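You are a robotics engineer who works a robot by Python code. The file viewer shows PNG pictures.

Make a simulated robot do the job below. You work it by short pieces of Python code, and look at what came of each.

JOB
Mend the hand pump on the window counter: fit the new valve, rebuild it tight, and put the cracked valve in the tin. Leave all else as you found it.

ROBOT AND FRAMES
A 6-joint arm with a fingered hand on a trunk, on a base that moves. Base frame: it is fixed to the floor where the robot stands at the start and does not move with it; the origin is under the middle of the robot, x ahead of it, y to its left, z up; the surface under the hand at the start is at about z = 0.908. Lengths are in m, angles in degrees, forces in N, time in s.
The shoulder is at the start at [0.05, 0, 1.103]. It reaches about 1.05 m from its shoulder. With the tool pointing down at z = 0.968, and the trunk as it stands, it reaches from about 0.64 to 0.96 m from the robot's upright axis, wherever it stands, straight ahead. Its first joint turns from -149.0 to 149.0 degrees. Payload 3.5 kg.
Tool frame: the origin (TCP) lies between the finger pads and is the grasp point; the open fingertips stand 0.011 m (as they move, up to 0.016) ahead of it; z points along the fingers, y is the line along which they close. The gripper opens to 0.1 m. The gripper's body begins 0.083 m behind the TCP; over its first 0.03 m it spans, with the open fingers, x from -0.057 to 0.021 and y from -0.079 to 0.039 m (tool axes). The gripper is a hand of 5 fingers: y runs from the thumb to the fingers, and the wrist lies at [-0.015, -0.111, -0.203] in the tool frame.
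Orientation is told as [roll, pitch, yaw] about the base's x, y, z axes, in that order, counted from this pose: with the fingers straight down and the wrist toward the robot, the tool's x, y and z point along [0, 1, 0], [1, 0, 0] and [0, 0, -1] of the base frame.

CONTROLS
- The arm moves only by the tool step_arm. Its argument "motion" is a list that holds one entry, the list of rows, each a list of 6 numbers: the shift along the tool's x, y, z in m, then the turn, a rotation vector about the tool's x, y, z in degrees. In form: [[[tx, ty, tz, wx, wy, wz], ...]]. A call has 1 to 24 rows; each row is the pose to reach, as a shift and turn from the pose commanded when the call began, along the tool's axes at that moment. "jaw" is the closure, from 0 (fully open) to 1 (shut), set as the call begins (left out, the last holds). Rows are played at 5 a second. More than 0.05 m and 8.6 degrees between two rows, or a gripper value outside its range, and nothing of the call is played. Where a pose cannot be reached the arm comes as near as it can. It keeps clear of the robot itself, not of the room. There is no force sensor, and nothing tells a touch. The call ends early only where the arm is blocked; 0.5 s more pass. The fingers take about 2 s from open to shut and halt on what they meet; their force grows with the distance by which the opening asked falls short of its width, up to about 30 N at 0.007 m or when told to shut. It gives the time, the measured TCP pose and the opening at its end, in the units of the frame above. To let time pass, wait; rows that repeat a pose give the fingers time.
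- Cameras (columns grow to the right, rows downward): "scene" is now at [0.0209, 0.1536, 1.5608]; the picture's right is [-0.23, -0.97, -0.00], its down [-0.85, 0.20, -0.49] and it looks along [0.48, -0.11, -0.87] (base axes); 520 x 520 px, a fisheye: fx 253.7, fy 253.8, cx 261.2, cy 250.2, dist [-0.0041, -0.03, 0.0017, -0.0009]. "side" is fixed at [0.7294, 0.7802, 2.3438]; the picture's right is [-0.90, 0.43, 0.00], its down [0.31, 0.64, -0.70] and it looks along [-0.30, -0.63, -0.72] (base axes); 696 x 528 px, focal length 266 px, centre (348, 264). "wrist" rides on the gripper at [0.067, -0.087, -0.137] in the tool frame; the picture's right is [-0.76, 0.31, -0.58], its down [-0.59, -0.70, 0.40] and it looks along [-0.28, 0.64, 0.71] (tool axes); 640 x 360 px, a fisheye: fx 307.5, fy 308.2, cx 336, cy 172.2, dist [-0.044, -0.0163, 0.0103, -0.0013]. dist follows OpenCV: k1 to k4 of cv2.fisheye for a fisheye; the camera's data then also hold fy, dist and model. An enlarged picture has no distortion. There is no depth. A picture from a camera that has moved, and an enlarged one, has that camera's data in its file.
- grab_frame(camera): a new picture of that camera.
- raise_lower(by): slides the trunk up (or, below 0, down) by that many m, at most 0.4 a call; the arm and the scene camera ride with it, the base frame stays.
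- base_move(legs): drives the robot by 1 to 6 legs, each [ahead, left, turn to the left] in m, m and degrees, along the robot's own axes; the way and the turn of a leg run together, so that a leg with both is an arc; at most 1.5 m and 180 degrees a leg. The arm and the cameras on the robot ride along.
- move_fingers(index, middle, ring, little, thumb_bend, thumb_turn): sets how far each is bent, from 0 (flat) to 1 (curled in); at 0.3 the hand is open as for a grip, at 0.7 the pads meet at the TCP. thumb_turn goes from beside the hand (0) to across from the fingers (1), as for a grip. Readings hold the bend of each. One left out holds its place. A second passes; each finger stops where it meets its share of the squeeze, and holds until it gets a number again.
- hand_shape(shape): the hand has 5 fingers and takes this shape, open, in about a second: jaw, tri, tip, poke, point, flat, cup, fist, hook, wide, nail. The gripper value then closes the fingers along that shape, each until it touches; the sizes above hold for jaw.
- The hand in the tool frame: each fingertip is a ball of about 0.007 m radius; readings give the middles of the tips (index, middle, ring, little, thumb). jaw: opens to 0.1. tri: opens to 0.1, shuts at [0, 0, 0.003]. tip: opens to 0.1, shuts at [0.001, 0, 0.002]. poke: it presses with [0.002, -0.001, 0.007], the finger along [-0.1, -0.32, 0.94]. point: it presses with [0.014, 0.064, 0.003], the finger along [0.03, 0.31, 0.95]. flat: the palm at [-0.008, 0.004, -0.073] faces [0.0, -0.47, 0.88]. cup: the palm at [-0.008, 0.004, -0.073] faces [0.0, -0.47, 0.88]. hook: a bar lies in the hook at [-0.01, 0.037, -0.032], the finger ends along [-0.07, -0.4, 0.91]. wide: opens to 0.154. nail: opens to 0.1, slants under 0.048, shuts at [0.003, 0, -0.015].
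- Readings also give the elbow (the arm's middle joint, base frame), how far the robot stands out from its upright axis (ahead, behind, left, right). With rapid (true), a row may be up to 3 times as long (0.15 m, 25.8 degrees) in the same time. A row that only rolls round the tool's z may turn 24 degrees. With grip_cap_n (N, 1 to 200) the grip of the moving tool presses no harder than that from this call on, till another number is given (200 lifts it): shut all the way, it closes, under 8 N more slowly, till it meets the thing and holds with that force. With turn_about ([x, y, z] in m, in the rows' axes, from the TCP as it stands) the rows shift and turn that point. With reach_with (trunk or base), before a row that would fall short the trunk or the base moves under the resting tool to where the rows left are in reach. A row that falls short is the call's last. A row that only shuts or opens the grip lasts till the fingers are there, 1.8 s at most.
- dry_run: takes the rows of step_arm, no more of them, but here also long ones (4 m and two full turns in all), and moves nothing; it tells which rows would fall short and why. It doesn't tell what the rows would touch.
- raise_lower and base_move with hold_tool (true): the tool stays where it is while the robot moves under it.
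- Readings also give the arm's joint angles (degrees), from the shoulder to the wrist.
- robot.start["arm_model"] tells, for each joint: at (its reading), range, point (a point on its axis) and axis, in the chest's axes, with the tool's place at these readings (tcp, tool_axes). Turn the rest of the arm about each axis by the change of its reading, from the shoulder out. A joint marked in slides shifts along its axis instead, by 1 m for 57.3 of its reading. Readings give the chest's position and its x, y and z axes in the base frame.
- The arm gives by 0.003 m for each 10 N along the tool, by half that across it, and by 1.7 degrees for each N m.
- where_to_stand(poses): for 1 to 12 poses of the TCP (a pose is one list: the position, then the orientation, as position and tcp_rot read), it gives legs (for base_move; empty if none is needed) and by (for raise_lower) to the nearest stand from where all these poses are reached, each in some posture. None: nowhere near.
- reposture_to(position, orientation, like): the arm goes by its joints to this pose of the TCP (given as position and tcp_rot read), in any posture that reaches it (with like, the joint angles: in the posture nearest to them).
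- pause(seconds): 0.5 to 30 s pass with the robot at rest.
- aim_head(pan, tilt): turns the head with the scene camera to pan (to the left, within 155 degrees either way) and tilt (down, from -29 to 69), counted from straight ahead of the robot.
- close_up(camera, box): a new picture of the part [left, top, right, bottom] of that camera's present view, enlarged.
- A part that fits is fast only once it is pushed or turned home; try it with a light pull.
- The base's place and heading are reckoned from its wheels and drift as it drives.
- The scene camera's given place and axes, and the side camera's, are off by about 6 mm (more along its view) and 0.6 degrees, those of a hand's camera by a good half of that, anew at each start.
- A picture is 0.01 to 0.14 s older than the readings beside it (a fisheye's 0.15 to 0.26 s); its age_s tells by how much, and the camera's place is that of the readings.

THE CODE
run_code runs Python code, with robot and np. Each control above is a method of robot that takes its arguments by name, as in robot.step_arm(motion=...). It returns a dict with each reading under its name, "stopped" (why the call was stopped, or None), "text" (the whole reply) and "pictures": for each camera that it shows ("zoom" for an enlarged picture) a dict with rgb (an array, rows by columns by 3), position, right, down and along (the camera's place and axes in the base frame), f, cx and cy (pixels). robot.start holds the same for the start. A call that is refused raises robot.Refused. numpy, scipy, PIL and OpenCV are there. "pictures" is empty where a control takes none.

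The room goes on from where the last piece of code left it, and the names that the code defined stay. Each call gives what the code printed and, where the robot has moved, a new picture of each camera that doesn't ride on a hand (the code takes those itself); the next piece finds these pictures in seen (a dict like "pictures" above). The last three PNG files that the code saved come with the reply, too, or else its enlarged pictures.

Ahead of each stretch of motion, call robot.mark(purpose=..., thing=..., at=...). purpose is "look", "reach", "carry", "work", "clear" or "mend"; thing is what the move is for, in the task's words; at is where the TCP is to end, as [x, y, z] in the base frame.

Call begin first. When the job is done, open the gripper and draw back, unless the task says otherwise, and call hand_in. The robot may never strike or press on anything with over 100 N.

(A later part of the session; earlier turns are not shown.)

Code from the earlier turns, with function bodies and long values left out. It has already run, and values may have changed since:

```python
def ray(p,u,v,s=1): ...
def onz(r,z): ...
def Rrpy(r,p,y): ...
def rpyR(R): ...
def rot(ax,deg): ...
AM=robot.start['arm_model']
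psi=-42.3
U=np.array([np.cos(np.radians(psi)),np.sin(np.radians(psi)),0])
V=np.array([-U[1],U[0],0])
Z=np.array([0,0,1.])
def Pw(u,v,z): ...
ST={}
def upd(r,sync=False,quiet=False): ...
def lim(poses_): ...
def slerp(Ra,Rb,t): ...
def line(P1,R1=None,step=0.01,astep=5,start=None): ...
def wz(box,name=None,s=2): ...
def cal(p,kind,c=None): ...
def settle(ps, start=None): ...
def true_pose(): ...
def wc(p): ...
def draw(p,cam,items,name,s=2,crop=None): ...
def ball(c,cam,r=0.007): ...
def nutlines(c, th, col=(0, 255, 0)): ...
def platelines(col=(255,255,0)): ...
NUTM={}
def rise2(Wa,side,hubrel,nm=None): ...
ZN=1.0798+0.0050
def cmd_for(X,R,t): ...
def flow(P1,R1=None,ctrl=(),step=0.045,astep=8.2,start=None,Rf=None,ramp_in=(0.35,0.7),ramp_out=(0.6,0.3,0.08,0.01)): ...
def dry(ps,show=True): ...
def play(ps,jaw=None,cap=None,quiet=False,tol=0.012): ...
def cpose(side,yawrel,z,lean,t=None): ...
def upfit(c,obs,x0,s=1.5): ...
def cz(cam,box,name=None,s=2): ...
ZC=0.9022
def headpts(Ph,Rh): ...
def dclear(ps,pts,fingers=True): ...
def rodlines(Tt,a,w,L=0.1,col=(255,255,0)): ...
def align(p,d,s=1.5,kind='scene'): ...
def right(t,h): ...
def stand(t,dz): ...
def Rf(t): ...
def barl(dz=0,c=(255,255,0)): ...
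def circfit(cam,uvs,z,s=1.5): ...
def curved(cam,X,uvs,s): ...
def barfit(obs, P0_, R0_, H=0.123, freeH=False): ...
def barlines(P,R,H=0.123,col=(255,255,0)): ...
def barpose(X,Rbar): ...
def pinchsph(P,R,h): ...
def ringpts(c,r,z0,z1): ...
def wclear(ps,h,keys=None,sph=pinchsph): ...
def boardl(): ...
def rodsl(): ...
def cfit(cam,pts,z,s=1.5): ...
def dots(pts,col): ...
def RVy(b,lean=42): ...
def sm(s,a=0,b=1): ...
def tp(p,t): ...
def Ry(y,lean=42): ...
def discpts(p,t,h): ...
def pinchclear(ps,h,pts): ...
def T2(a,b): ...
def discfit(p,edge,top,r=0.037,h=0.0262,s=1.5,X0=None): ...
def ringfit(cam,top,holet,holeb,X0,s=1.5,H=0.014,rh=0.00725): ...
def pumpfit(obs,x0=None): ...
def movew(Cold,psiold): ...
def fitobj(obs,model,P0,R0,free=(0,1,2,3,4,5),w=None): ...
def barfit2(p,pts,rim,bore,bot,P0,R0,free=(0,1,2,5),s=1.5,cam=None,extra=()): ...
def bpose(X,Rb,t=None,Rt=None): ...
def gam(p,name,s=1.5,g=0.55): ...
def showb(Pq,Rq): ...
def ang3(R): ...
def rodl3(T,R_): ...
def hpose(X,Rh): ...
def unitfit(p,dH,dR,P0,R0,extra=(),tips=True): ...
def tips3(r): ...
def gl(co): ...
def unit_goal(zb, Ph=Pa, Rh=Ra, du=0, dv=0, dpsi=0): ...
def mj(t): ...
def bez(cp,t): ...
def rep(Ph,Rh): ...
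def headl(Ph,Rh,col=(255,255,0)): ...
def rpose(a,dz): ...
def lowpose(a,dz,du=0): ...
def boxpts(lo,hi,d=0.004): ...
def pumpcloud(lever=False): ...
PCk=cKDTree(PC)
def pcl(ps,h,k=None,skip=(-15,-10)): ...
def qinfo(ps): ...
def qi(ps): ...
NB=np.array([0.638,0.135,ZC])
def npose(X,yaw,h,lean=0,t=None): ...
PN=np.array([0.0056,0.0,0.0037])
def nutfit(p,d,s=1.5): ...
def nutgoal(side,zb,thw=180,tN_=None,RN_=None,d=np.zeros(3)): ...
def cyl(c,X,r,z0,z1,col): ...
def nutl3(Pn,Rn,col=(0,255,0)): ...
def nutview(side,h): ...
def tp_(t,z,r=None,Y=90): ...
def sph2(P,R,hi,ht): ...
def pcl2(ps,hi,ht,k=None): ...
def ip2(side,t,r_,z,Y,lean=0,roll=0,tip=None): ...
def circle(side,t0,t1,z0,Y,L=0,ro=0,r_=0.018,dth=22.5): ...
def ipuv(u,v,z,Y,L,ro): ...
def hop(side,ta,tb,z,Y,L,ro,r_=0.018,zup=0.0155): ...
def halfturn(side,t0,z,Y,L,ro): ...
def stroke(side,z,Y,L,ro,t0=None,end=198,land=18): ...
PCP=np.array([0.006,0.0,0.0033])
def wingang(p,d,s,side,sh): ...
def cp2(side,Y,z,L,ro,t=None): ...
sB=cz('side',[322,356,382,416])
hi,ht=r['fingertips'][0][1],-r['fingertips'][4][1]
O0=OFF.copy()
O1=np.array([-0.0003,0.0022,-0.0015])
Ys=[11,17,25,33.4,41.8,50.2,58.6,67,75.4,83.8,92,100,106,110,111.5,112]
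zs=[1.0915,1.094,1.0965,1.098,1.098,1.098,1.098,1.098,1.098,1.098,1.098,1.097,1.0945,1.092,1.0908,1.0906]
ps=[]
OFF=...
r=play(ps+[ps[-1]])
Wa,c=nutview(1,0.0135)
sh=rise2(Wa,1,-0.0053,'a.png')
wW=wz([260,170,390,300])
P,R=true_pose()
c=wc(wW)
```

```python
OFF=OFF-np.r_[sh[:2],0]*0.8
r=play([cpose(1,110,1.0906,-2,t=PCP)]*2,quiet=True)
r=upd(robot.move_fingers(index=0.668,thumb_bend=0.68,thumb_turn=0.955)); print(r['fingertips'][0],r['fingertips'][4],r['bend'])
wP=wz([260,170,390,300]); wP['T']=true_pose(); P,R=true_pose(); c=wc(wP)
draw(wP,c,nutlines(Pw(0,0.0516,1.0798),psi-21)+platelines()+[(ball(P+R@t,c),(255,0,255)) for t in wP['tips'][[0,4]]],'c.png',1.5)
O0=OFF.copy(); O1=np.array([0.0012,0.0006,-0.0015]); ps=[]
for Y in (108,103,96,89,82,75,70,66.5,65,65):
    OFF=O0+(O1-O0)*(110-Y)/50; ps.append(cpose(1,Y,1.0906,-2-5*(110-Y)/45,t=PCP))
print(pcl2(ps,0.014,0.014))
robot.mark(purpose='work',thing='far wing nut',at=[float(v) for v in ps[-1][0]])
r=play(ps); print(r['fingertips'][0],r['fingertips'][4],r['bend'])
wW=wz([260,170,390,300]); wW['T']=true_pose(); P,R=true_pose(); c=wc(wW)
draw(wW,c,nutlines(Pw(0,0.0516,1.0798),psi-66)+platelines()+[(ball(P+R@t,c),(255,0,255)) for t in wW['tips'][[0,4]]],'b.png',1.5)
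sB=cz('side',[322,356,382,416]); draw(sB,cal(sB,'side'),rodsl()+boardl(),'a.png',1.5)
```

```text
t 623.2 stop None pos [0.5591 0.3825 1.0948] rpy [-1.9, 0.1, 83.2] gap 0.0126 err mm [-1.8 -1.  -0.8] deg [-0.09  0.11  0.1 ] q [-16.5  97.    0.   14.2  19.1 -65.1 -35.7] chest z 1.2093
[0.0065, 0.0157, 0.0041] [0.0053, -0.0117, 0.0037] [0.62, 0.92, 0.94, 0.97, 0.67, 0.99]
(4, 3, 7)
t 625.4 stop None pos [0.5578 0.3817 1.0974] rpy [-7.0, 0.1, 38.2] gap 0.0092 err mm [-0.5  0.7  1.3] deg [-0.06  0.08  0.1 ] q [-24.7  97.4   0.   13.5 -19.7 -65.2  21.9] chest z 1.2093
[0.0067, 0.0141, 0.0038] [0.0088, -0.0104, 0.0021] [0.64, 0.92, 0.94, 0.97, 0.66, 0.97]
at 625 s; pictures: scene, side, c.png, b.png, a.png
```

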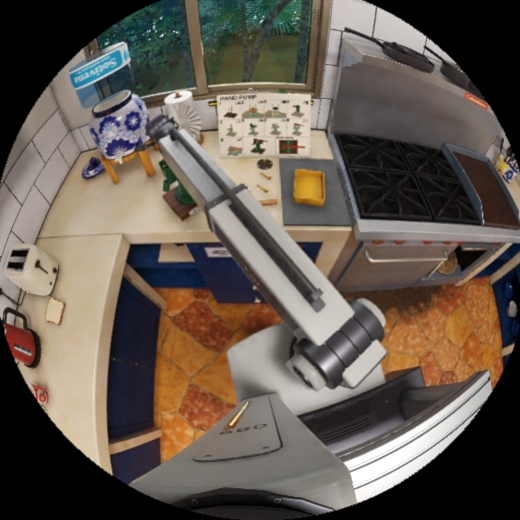

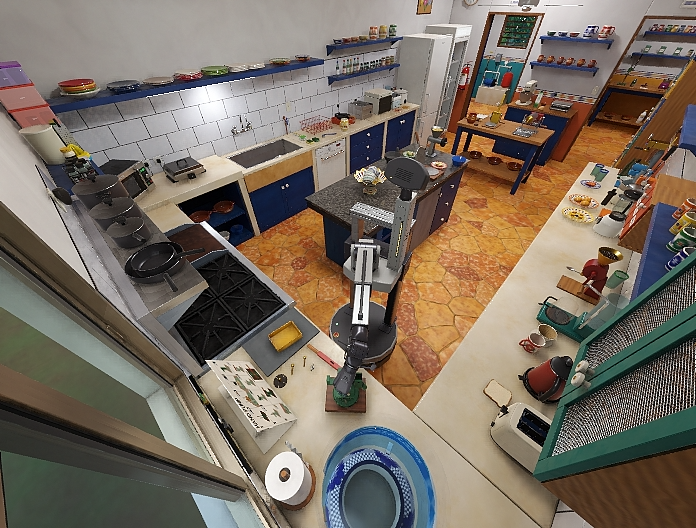

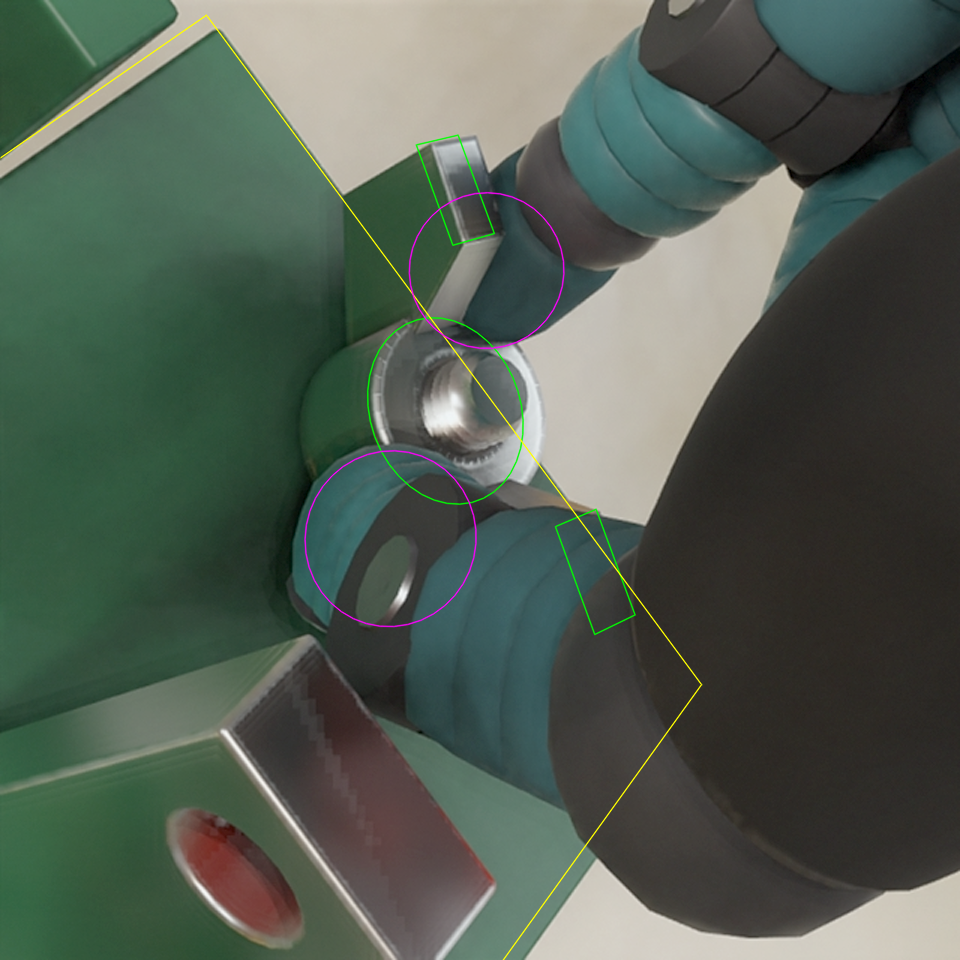

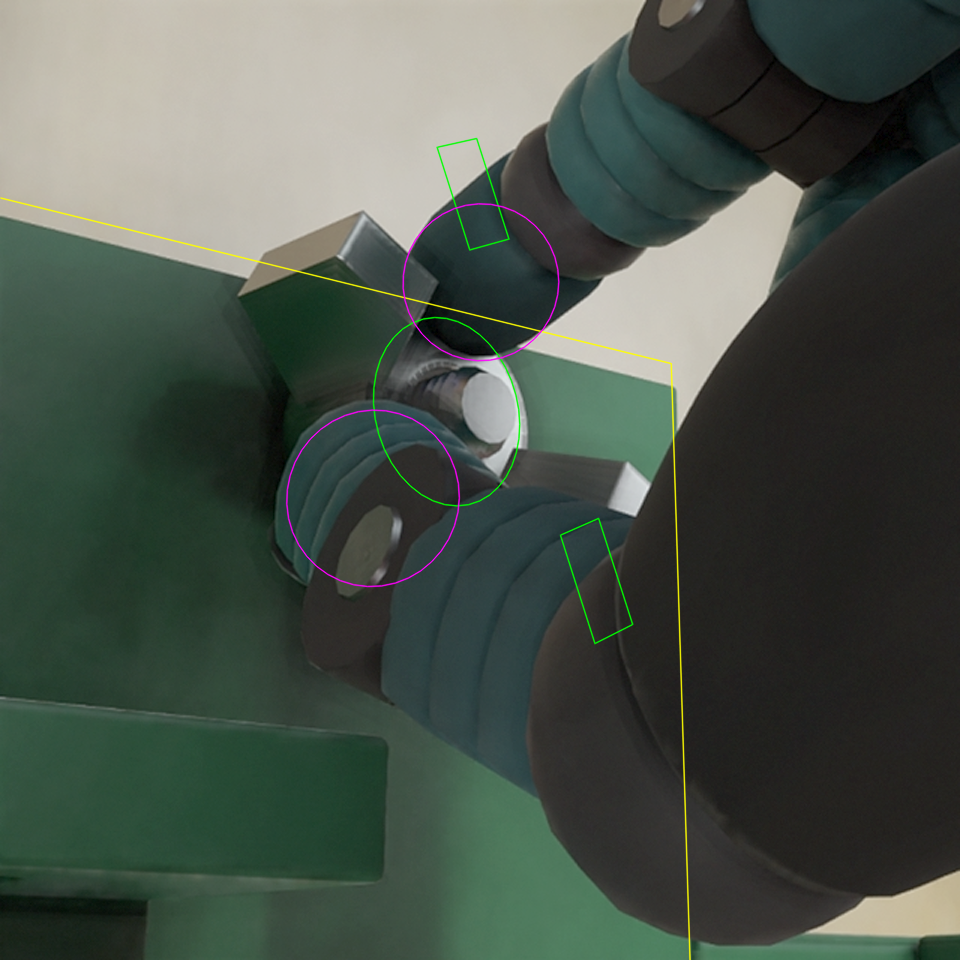

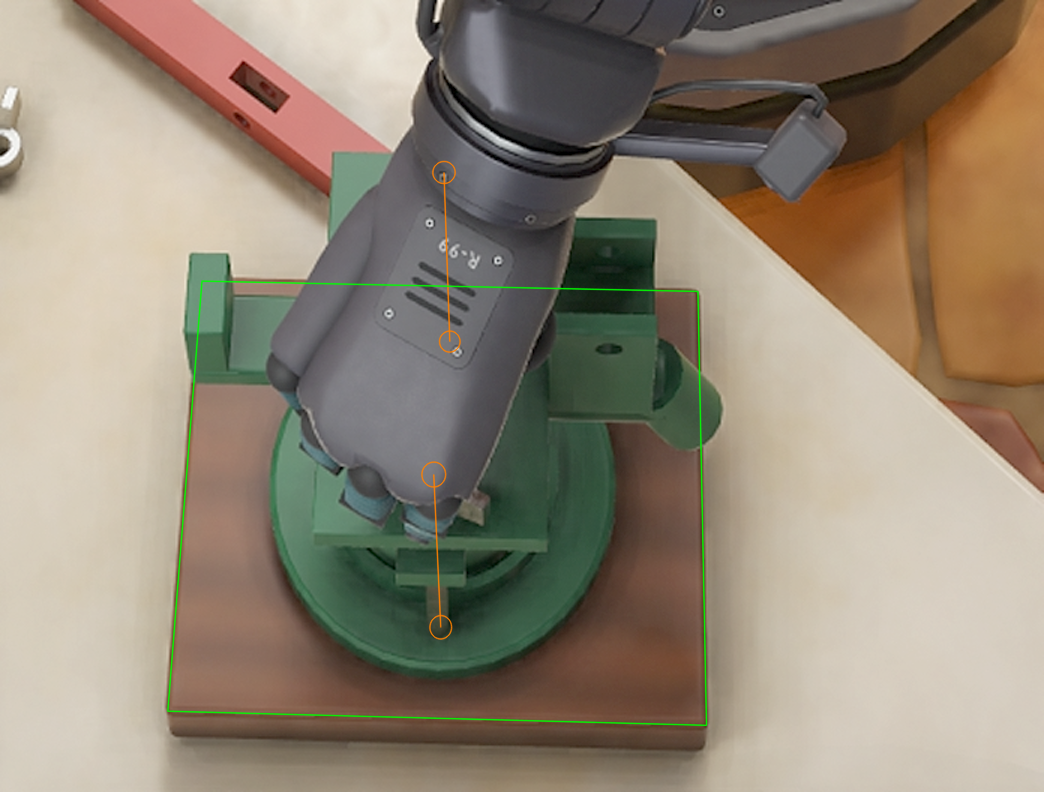

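```python
wingang(wW,{'aol':(341,258),'aor':(363,211),'air':(438,283),'all':(240,295),'bil':(628,461),'bir':(610,505)},1.5,1,np.zeros(3))
robot.mark(purpose='clear',thing='far wing nut',at=[float(v) for v in ST['P']+Z*0.05])
r=upd(robot.move_fingers(index=0.585,thumb_bend=0.605)); print(r['fingertips'][0],r['fingertips'][4],r['bend'])
Wa,c=nutview(1,0.0135); sh=rise2(Wa,1,-0.0053,'c.png')
A,RA=ST['P'].copy(),ST['R'].copy()
OFF=np.array([0.0003,0.0035,-0.0005])
gN=npose(NB,112,0.036,t=PN)
up=[(A+Z*0.004,RA),(A+Z*0.015,RA),(A+Z*0.032,RA)]
ps=up+flow(gN[0],gN[1],ctrl=[A+Z*0.085+U*0.01,np.r_[A[:2]+0.10*U[:2]-0.04*V[:2],1.22],np.r_[gN[0][:2]+[0.01,0.0],1.2],gN[0]+Z*0.06],start=up[-1],ramp_in=(0.7,))
print(len(ps),qi(ps),[pcl2([p_],0.024,0.022)[0] for p_ in ps])
```

```text
wing 151.5 shift [-0.6 -1.1] rms 3.2
t 626.3 stop None pos [0.5579 0.3829 1.0954] rpy [-7.1, 0.1, 38.2] gap 0.0337 err mm [-0.4  1.9 -0.7] deg [-0.14  0.02  0.1 ] q [-24.7  97.2   0.   13.6 -19.8 -65.1  21.9] chest z 1.2093
[0.0071, 0.0273, 0.0053] [0.0064, -0.0224, 0.0026] [0.52, 0.92, 0.94, 0.97, 0.59, 0.97]
rod seen off by [-1.2 -0.8  0. ] hub rel rod, off-axis (np.float64(-5.42), 0.03) radii 2.93 8.91
17 ok q4 14 j6 -81 j7 -87..22 [9, 12, 14, 20, 28, 56, 53, 49, 60, 74, 90, 105, 117, 122, 125, 125, 125]
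at 626 s; pictures: scene, side, c.png
```

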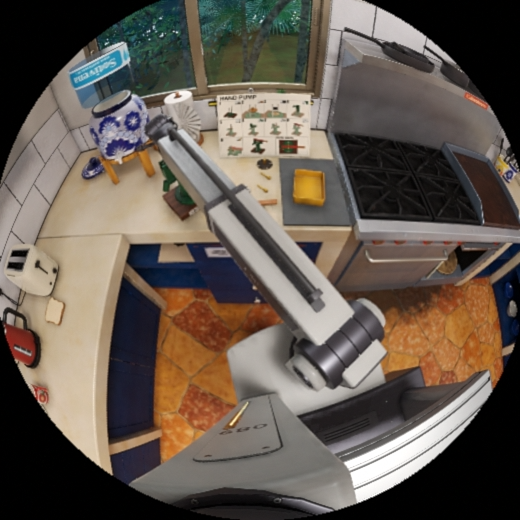

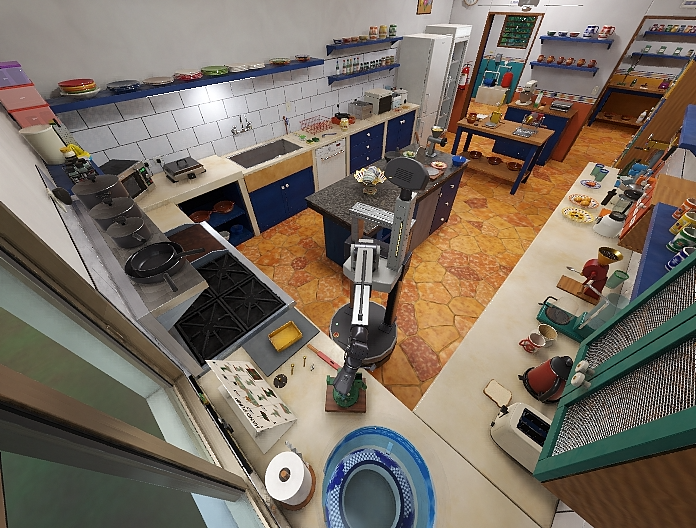

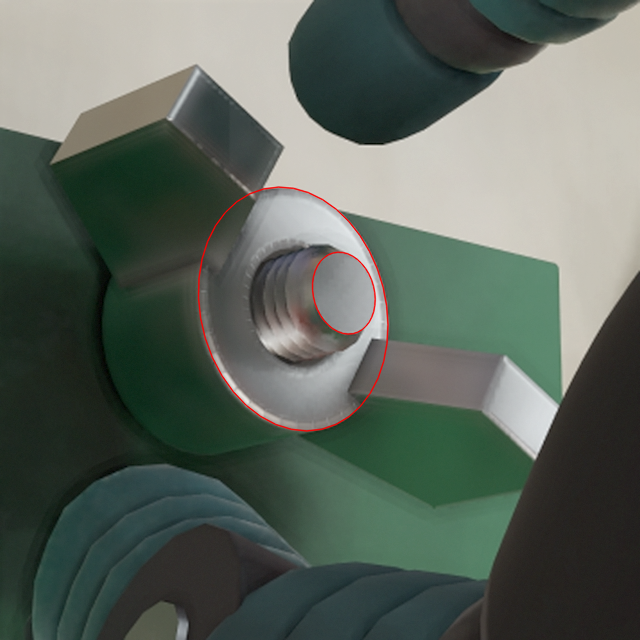

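```python
robot.mark(purpose='reach',thing='second wing nut',at=[float(v) for v in npose(NB,112,0.008,t=PN)[0]])
r=play(ps); print(r['fingertips'],r['bend'])
wN=wz([250,185,360,295]); wN['T']=true_pose(); draw(wN,wc(wN),nutlines(NB,51),'a.png',1.5)
sB=cz('side',[322,356,382,416],'b.png',1.5)
```

```text
t 630.4 stop None pos [0.6422 0.1349 0.9422] rpy [0.2, 0.1, 112.2] gap 0.0342 err mm [-0.7  1.3 -0.2] deg [-0.17  0.15  0.2 ] q [  5.8  84.6   0.   11.7  37.1 -81.7 -87.8] chest z 1.2092
[[0.0066, 0.0281, 0.0057], [-0.01, -0.0183, -0.0298], [-0.0224, -0.0218, -0.0401], [-0.03, -0.0204, -0.0481], [0.0064, -0.0224, 0.0026]] [0.51, 0.92, 0.94, 0.97, 0.59, 0.97]
at 630 s; pictures: scene, side, a.png, b.png
```

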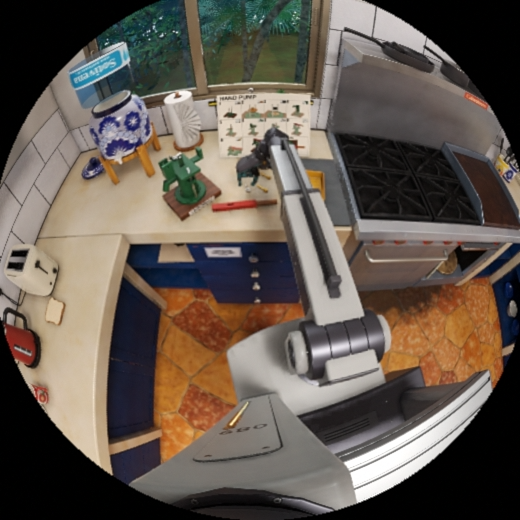

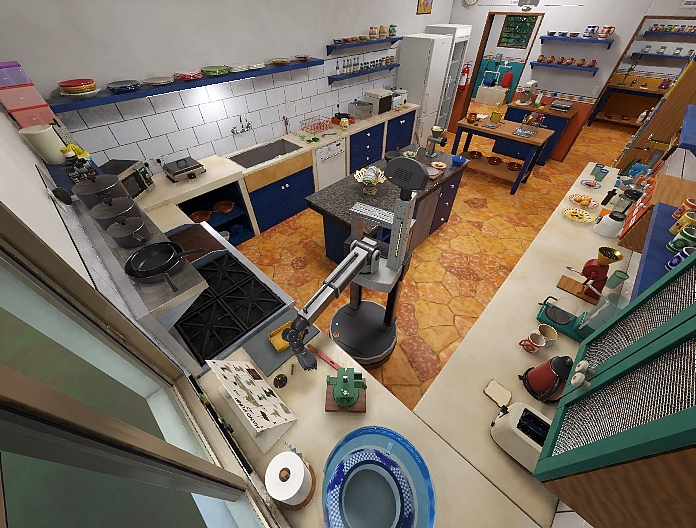

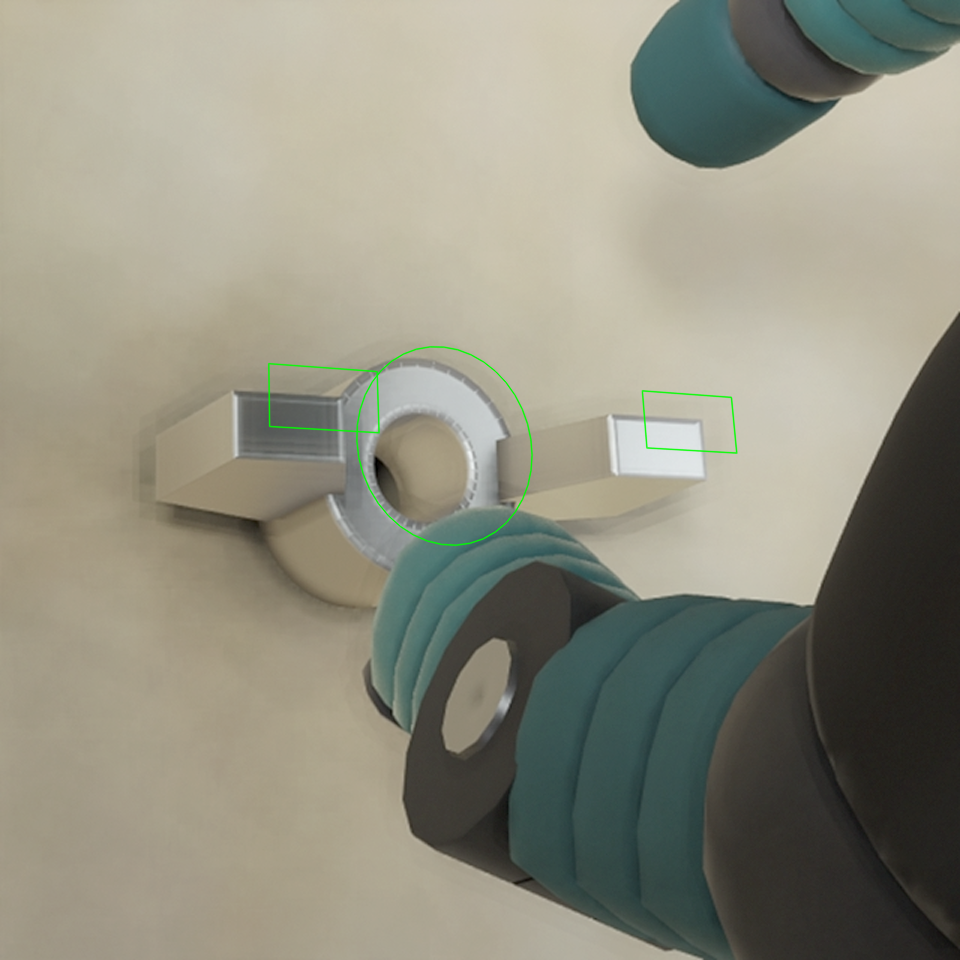

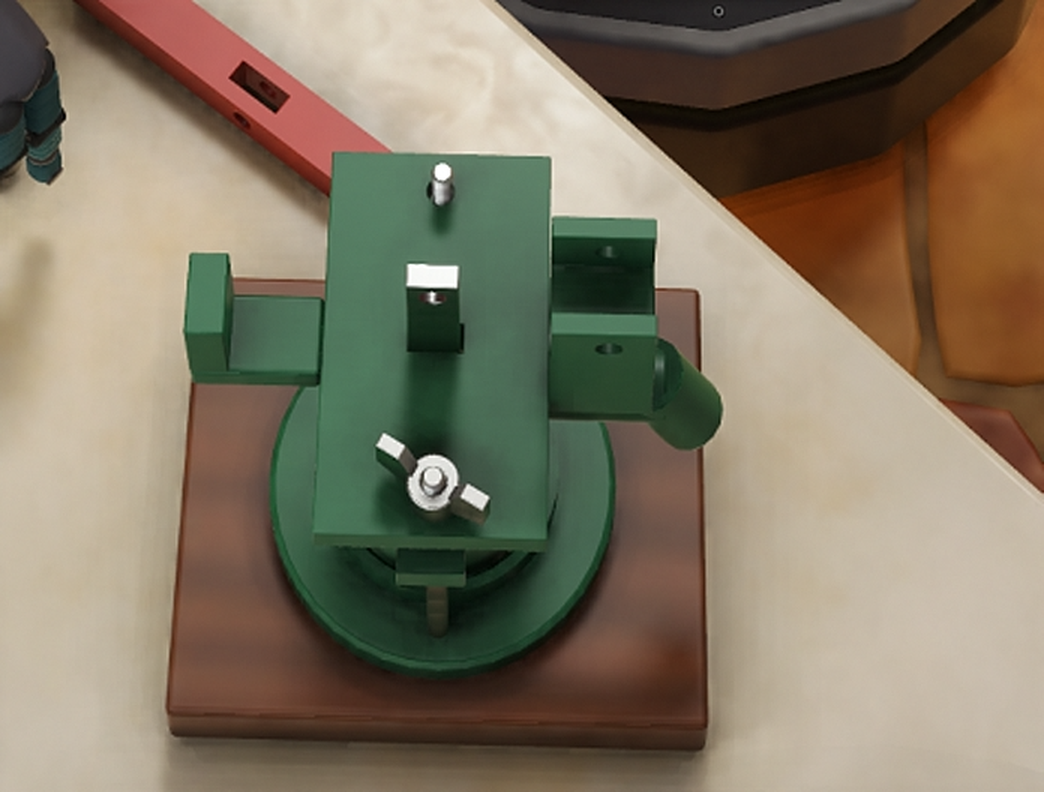

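```python
dn={'aol':(234,458),'aor':(232,391),'ail':(344,462),'air':(341,398),'all':(155,502),'alr':(157,435),'bil':(608,415),'bir':(612,477),'bol':(701,420),'bor':(705,478),'hub':(421,468)}
x=upfit(wc(wN),dn,np.r_[NB,231])
Pn,Rn=fitobj([(wc(wN),dn,1.5)],NUTM,x[:3],rot(Z,x[3])); print(Pn,ang3(Rn))
print(onz(ray(wc(wN),421,468,1.5),ZC+0.013))
```

```text
[  0.6383   0.133    0.8994 231.0814] rms 2.1
rms 1.89 max 3.8
[0.6385 0.1338 0.8986] (np.float64(-129.05), array([-0.3 , -1.02]))
[0.638  0.1316 0.9152]
at 630 s; pictures: none, as the robot has not moved
```

```python
NBs=x[:3].copy()
g=npose(NBs,112,0.009,t=PN)
r=play(settle(line(*g,step=0.009))); print(r['fingertips'][0],r['fingertips'][4])
wN=wz([270,180,370,280]); wN['T']=true_pose(); P,R=true_pose(); c=wc(wN)
draw(wN,c,nutlines(NBs,x[3])+[(ball(P+R@t,c),(255,0,255)) for t in wN['tips'][[0,4]]],'a.png',1.5)
```

```text
t 631.7 stop None pos [0.6431 0.1327 0.9116] rpy [0.2, 0.1, 112.2] gap 0.0343 err mm [-0.1  1.1 -1. ] deg [-0.17  0.15  0.2 ] q [  5.9  82.1   0.   11.8  37.3 -79.8 -89.4] chest z 1.2092
[0.0066, 0.0281, 0.0057] [0.0064, -0.0224, 0.0026]
at 632 s; pictures: scene, side, a.png
```

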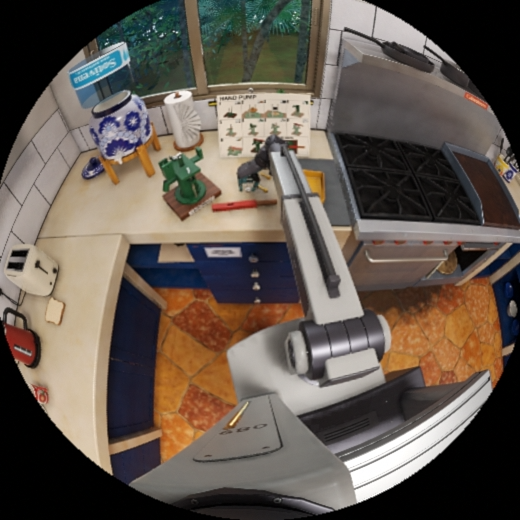

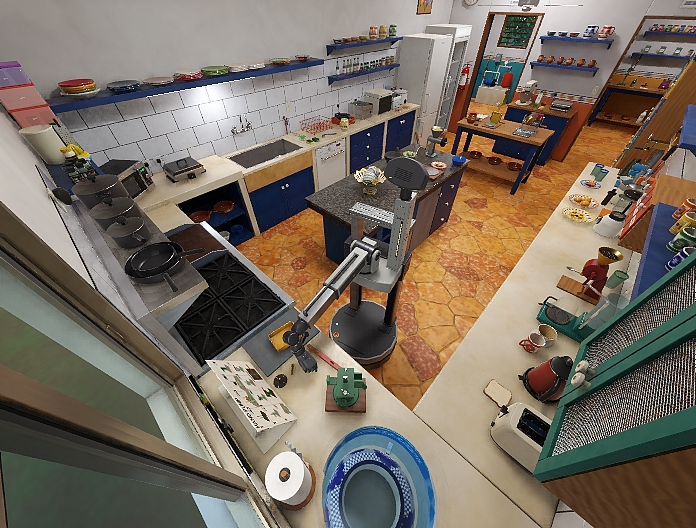

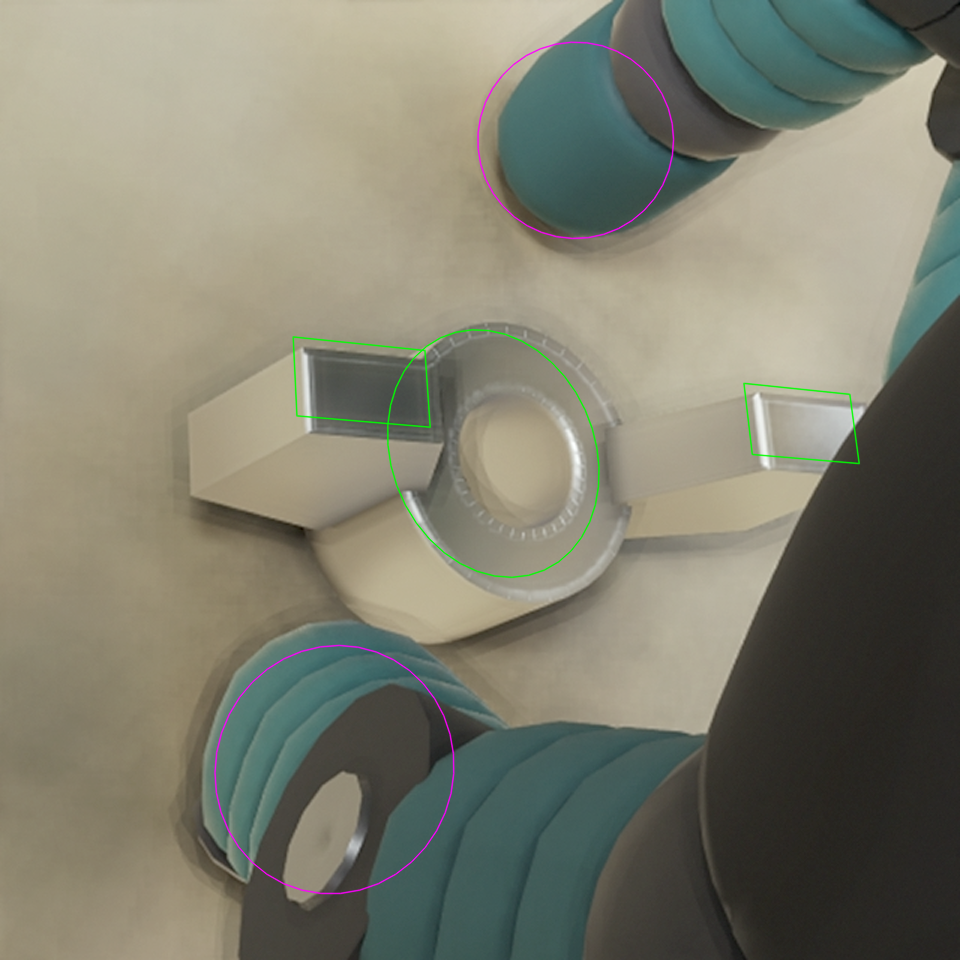

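```python
r=upd(robot.move_fingers(index=0.653,thumb_bend=0.675)); print(r['fingertips'][0],r['fingertips'][4],r['bend'])
robot.mark(purpose='carry',thing='second wing nut',at=[float(v) for v in cpose(-1,110,ZN+0.008,0,t=PN)[0]])
A,RA=ST['P'].copy(),ST['R'].copy()
r=play([(A+Z*h,RA) for h in (0.002,0.008,0.017,0.025,0.0285,0.029)]); print(r['fingertips'][0],r['fingertips'][4],r['bend'])
wN=wz([270,180,370,280]); wN['T']=true_pose(); gam(wN,'a.png',g=0.7)
```

```text
t 633.0 stop None pos [0.6428 0.133  0.9114] rpy [0.2, 0.1, 112.2] gap 0.0133 err mm [-0.4  1.4 -1.2] deg [-0.17  0.15  0.2 ] q [  5.9  82.1   0.   11.9  37.4 -79.8 -89.5] chest z 1.2092
[0.0063, 0.0153, 0.0042] [0.0061, -0.0135, 0.0025] [0.63, 0.92, 0.94, 0.97, 0.64, 0.98]
t 634.7 stop None pos [0.643  0.1327 0.941 ] rpy [0.1, 0.1, 112.2] gap 0.0142 err mm [-0.2  1.1 -0.6] deg [-0.13  0.06  0.2 ] q [  6.   84.4   0.   11.6  37.1 -81.6 -88.1] chest z 1.2092
[0.0062, 0.0122, 0.0029] [0.0104, -0.0159, 0.004] [0.66, 0.92, 0.94, 0.97, 0.66, 0.95]
at 635 s; pictures: scene, side, a.png
```

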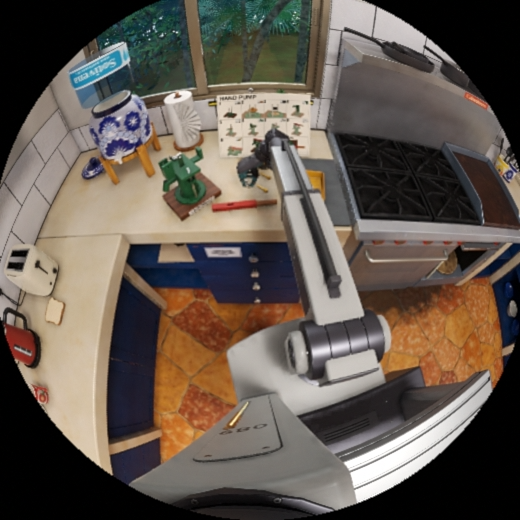

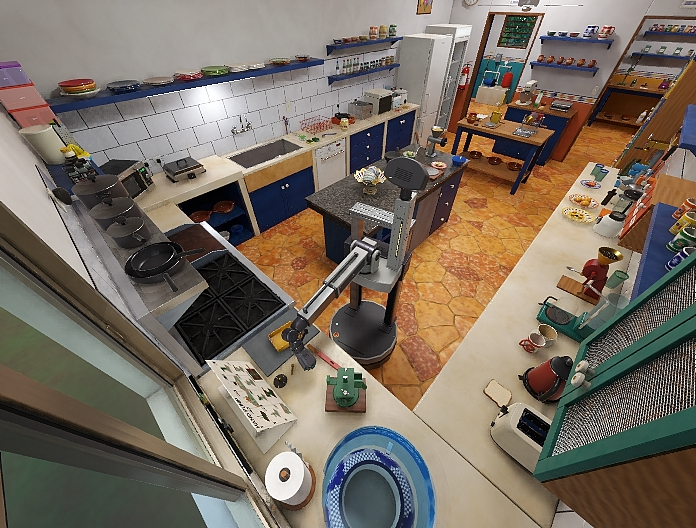

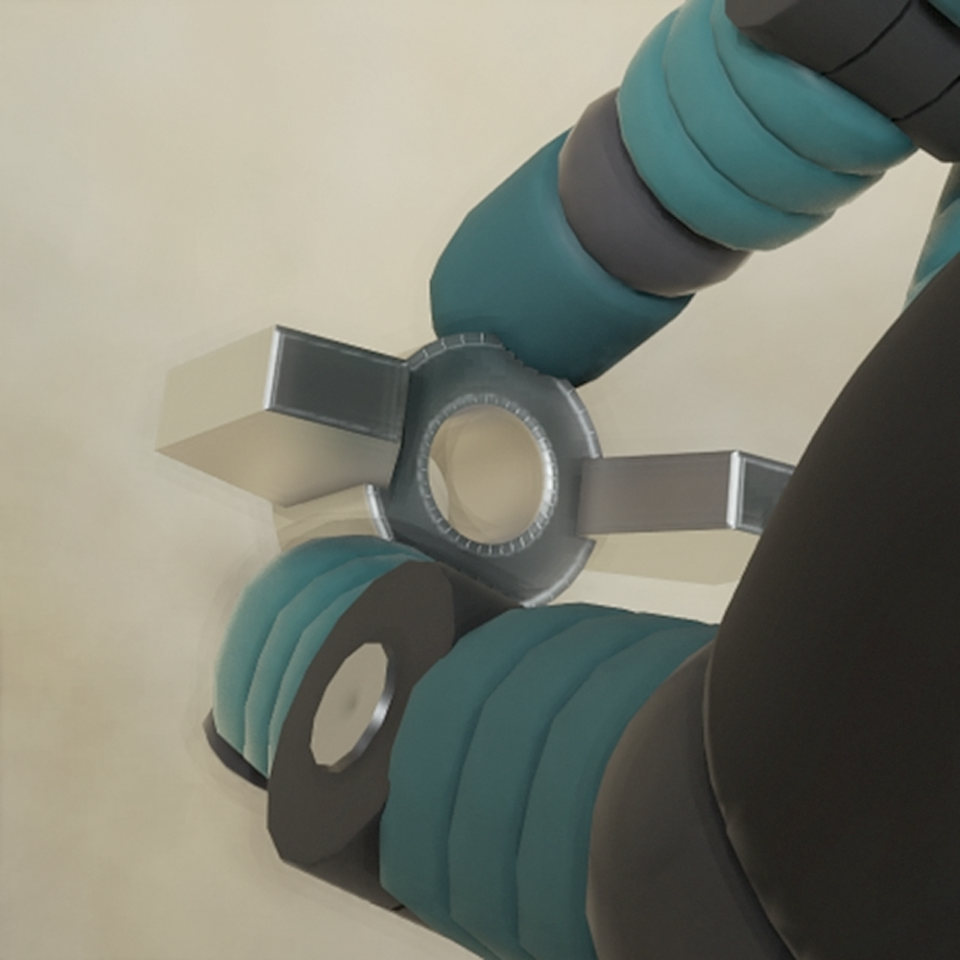

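```python
wN2=wz([270,180,370,280]); wN2['T']=true_pose(); gam(wN2,'a.png',g=0.7)
print(np.abs(np.asarray(wN2['rgb']).astype(float)-np.asarray(wN['rgb'])).mean())
def nutfit(p,d,s=1.5,w=0):
    P,R=p['T']; Rg=R@np.diag([1,-1,-1.])@rot(Z,w)
    Pn,Rn=fitobj([(wc(p),d,s)],NUTM,P+R@PN+Rg[:,2]*-0.0082,Rg)
    print('nut bottom in tool mm',np.round(R.T@(Pn-P)*1000,1),'axis in tool',np.round(np.degrees(R.T@Rn[:,2])[:2],1),'wing vs x',round(np.degrees(np.arctan2(*(R.T@Rn[:,0])[[1,0]])),1))
    return Pn,Rn
Pn,Rn=nutfit(wN,{'aol':(265,409),'aor':(275,324),'ail':(401,440),'air':(410,360),'all':(156,450),'alr':(168,369),'bil':(733,450),'bir':(728,528),'hub':(488,474)},w=25)
draw(wN2,wc(wN2),nutl3(Pn,Rn),'b.png',1.5)
```

```text
2.3369685872395833
rms 2.5 max 4.5
nut bottom in tool mm [ 5.7 -0.  13.8] axis in tool [-1.3 -6. ] wing vs x -19.7
at 635 s; pictures: a.png, b.png
```

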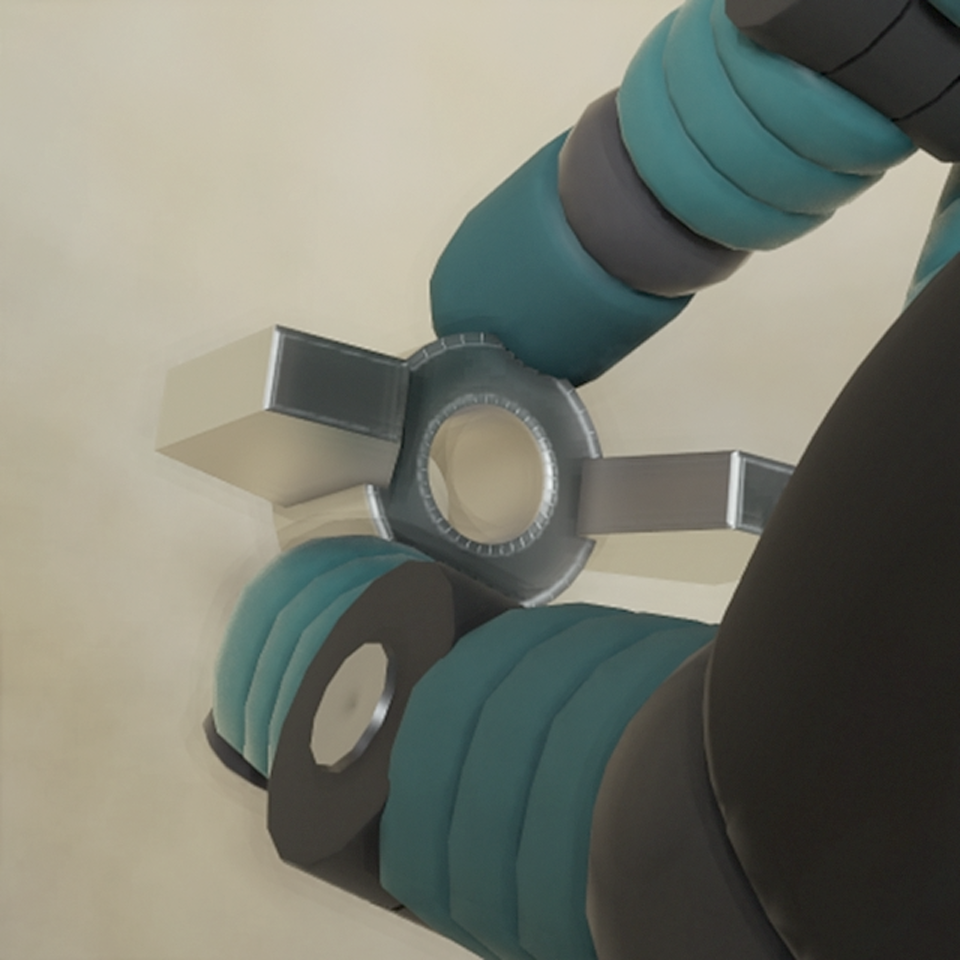

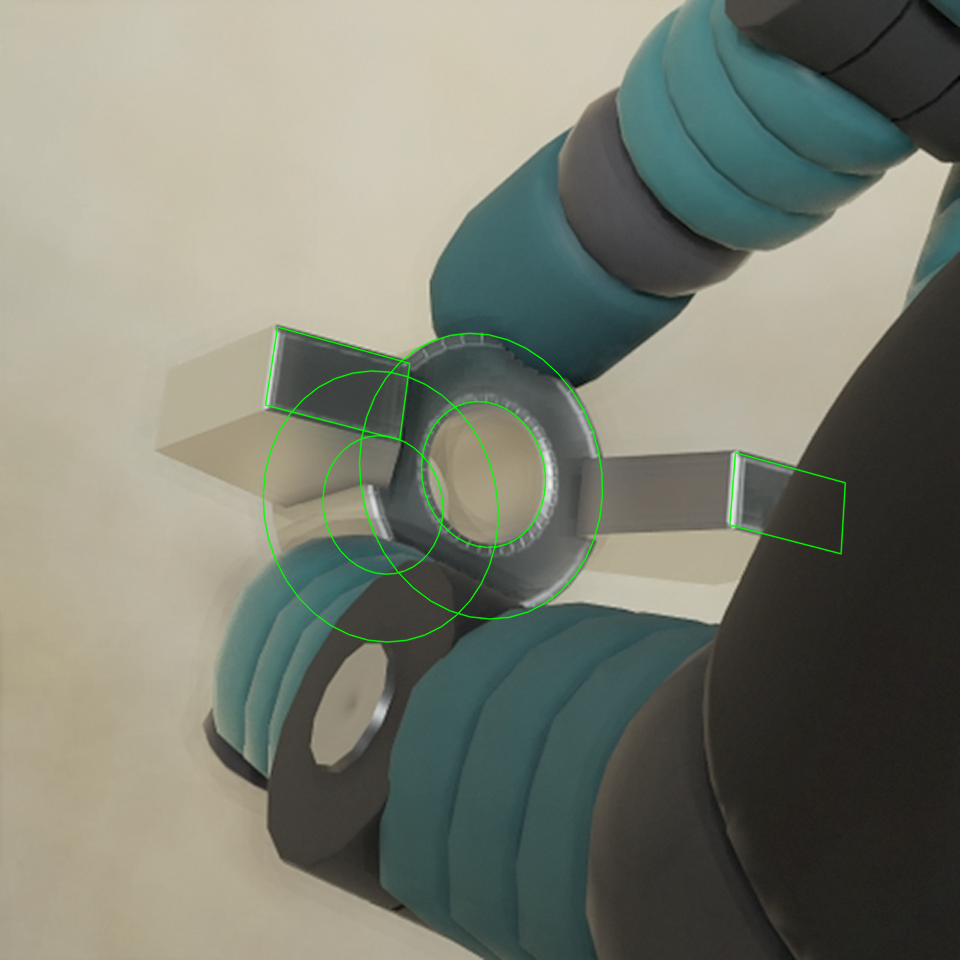

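```python
P,R=true_pose(); tN=R.T@(Pn-P); RN=R.T@Rn
RN=slerp(np.diag([1,-1,-1.])@rot(Z,19.7),RN,0.9)
OFF=np.array([0.0,0.0025,-0.0005])
THW=232
g=nutgoal(-1,1.0984+0.007,THW); print(g[0],rpyR(g[1]),qi([g]),pcl2([nutgoal(-1,ZN,THW)],0.013,0.016))
A=ST['P'].copy()
ps=flow(g[0],g[1],ctrl=[A+Z*0.15,np.r_[g[0][:2]+0.04*U[:2]-0.04*V[:2],1.2],g[0]+Z*0.045],step=0.04)
print(len(ps),qi(ps),[pcl2([p_],0.013,0.016,k=PCk)[0] for p_ in ps],[round(PCk.query(p_[0]+OFF+p_[1]@tN)[0]*1000) for p_ in ps])
r=play(ps); print(r['fingertips'][0],r['fingertips'][4],r['bend'])
wN=wz([250,180,370,300]); wN['T']=true_pose(); c=wc(wN); P,R=true_pose()
draw(wN,c,nutl3(P+R@tN,R@RN)+cyl(c,Pw(0,-0.0516,1.09),0.004,1.0798,1.0984,(255,0,0))+platelines(),'a.png',1.5)
sZ=cz('side',[333,356,359,382]); cs_=cal(sZ,'side'); draw(sZ,cs_,nutl3(P+R@tN,R@RN)+cyl(cs_,Pw(0,-0.0516,1.09),0.004,1.0798,1.0984,(255,0,0))+platelines(),'b.png',1.5)
cZ=cz('scene',[170,148,210,188]); cc_=cal(cZ,'scene'); draw(cZ,cc_,nutl3(P+R@tN,R@RN)+cyl(cc_,Pw(0,-0.0516,1.09),0.004,1.0798,1.0984,(255,0,0))+platelines(),'c.png',2)
```

```text
[0.5147 0.2934 1.1198] [-1.0079  5.2481 95.2454] ok q4 11 j6 -77 j7 -47..-47 (2, 0, 12)
13 ok q4 11 j6 -86 j7 -86..-47 [124, 118, 107, 94, 80, 68, 60, 63, 43, 28, 17, 15, 15] [212, 192, 165, 138, 110, 86, 68, 63, 58, 41, 29, 26, 26]
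t 638.4 stop None pos [0.515  0.2929 1.1201] rpy [-0.7, 5.6, 95.6] gap 0.0121 err mm [ 0.3 -0.5  0.3] deg [-0.38  0.27  0.33] q [-14.1 100.5   0.   10.8  22.5 -78.2 -47.3] chest z 1.2092
[0.0061, 0.0156, 0.0037] [0.0045, -0.0113, 0.0035] [0.63, 0.92, 0.94, 0.97, 0.67, 0.99]
at 638 s; pictures: scene, side, a.png, b.png, c.png
```

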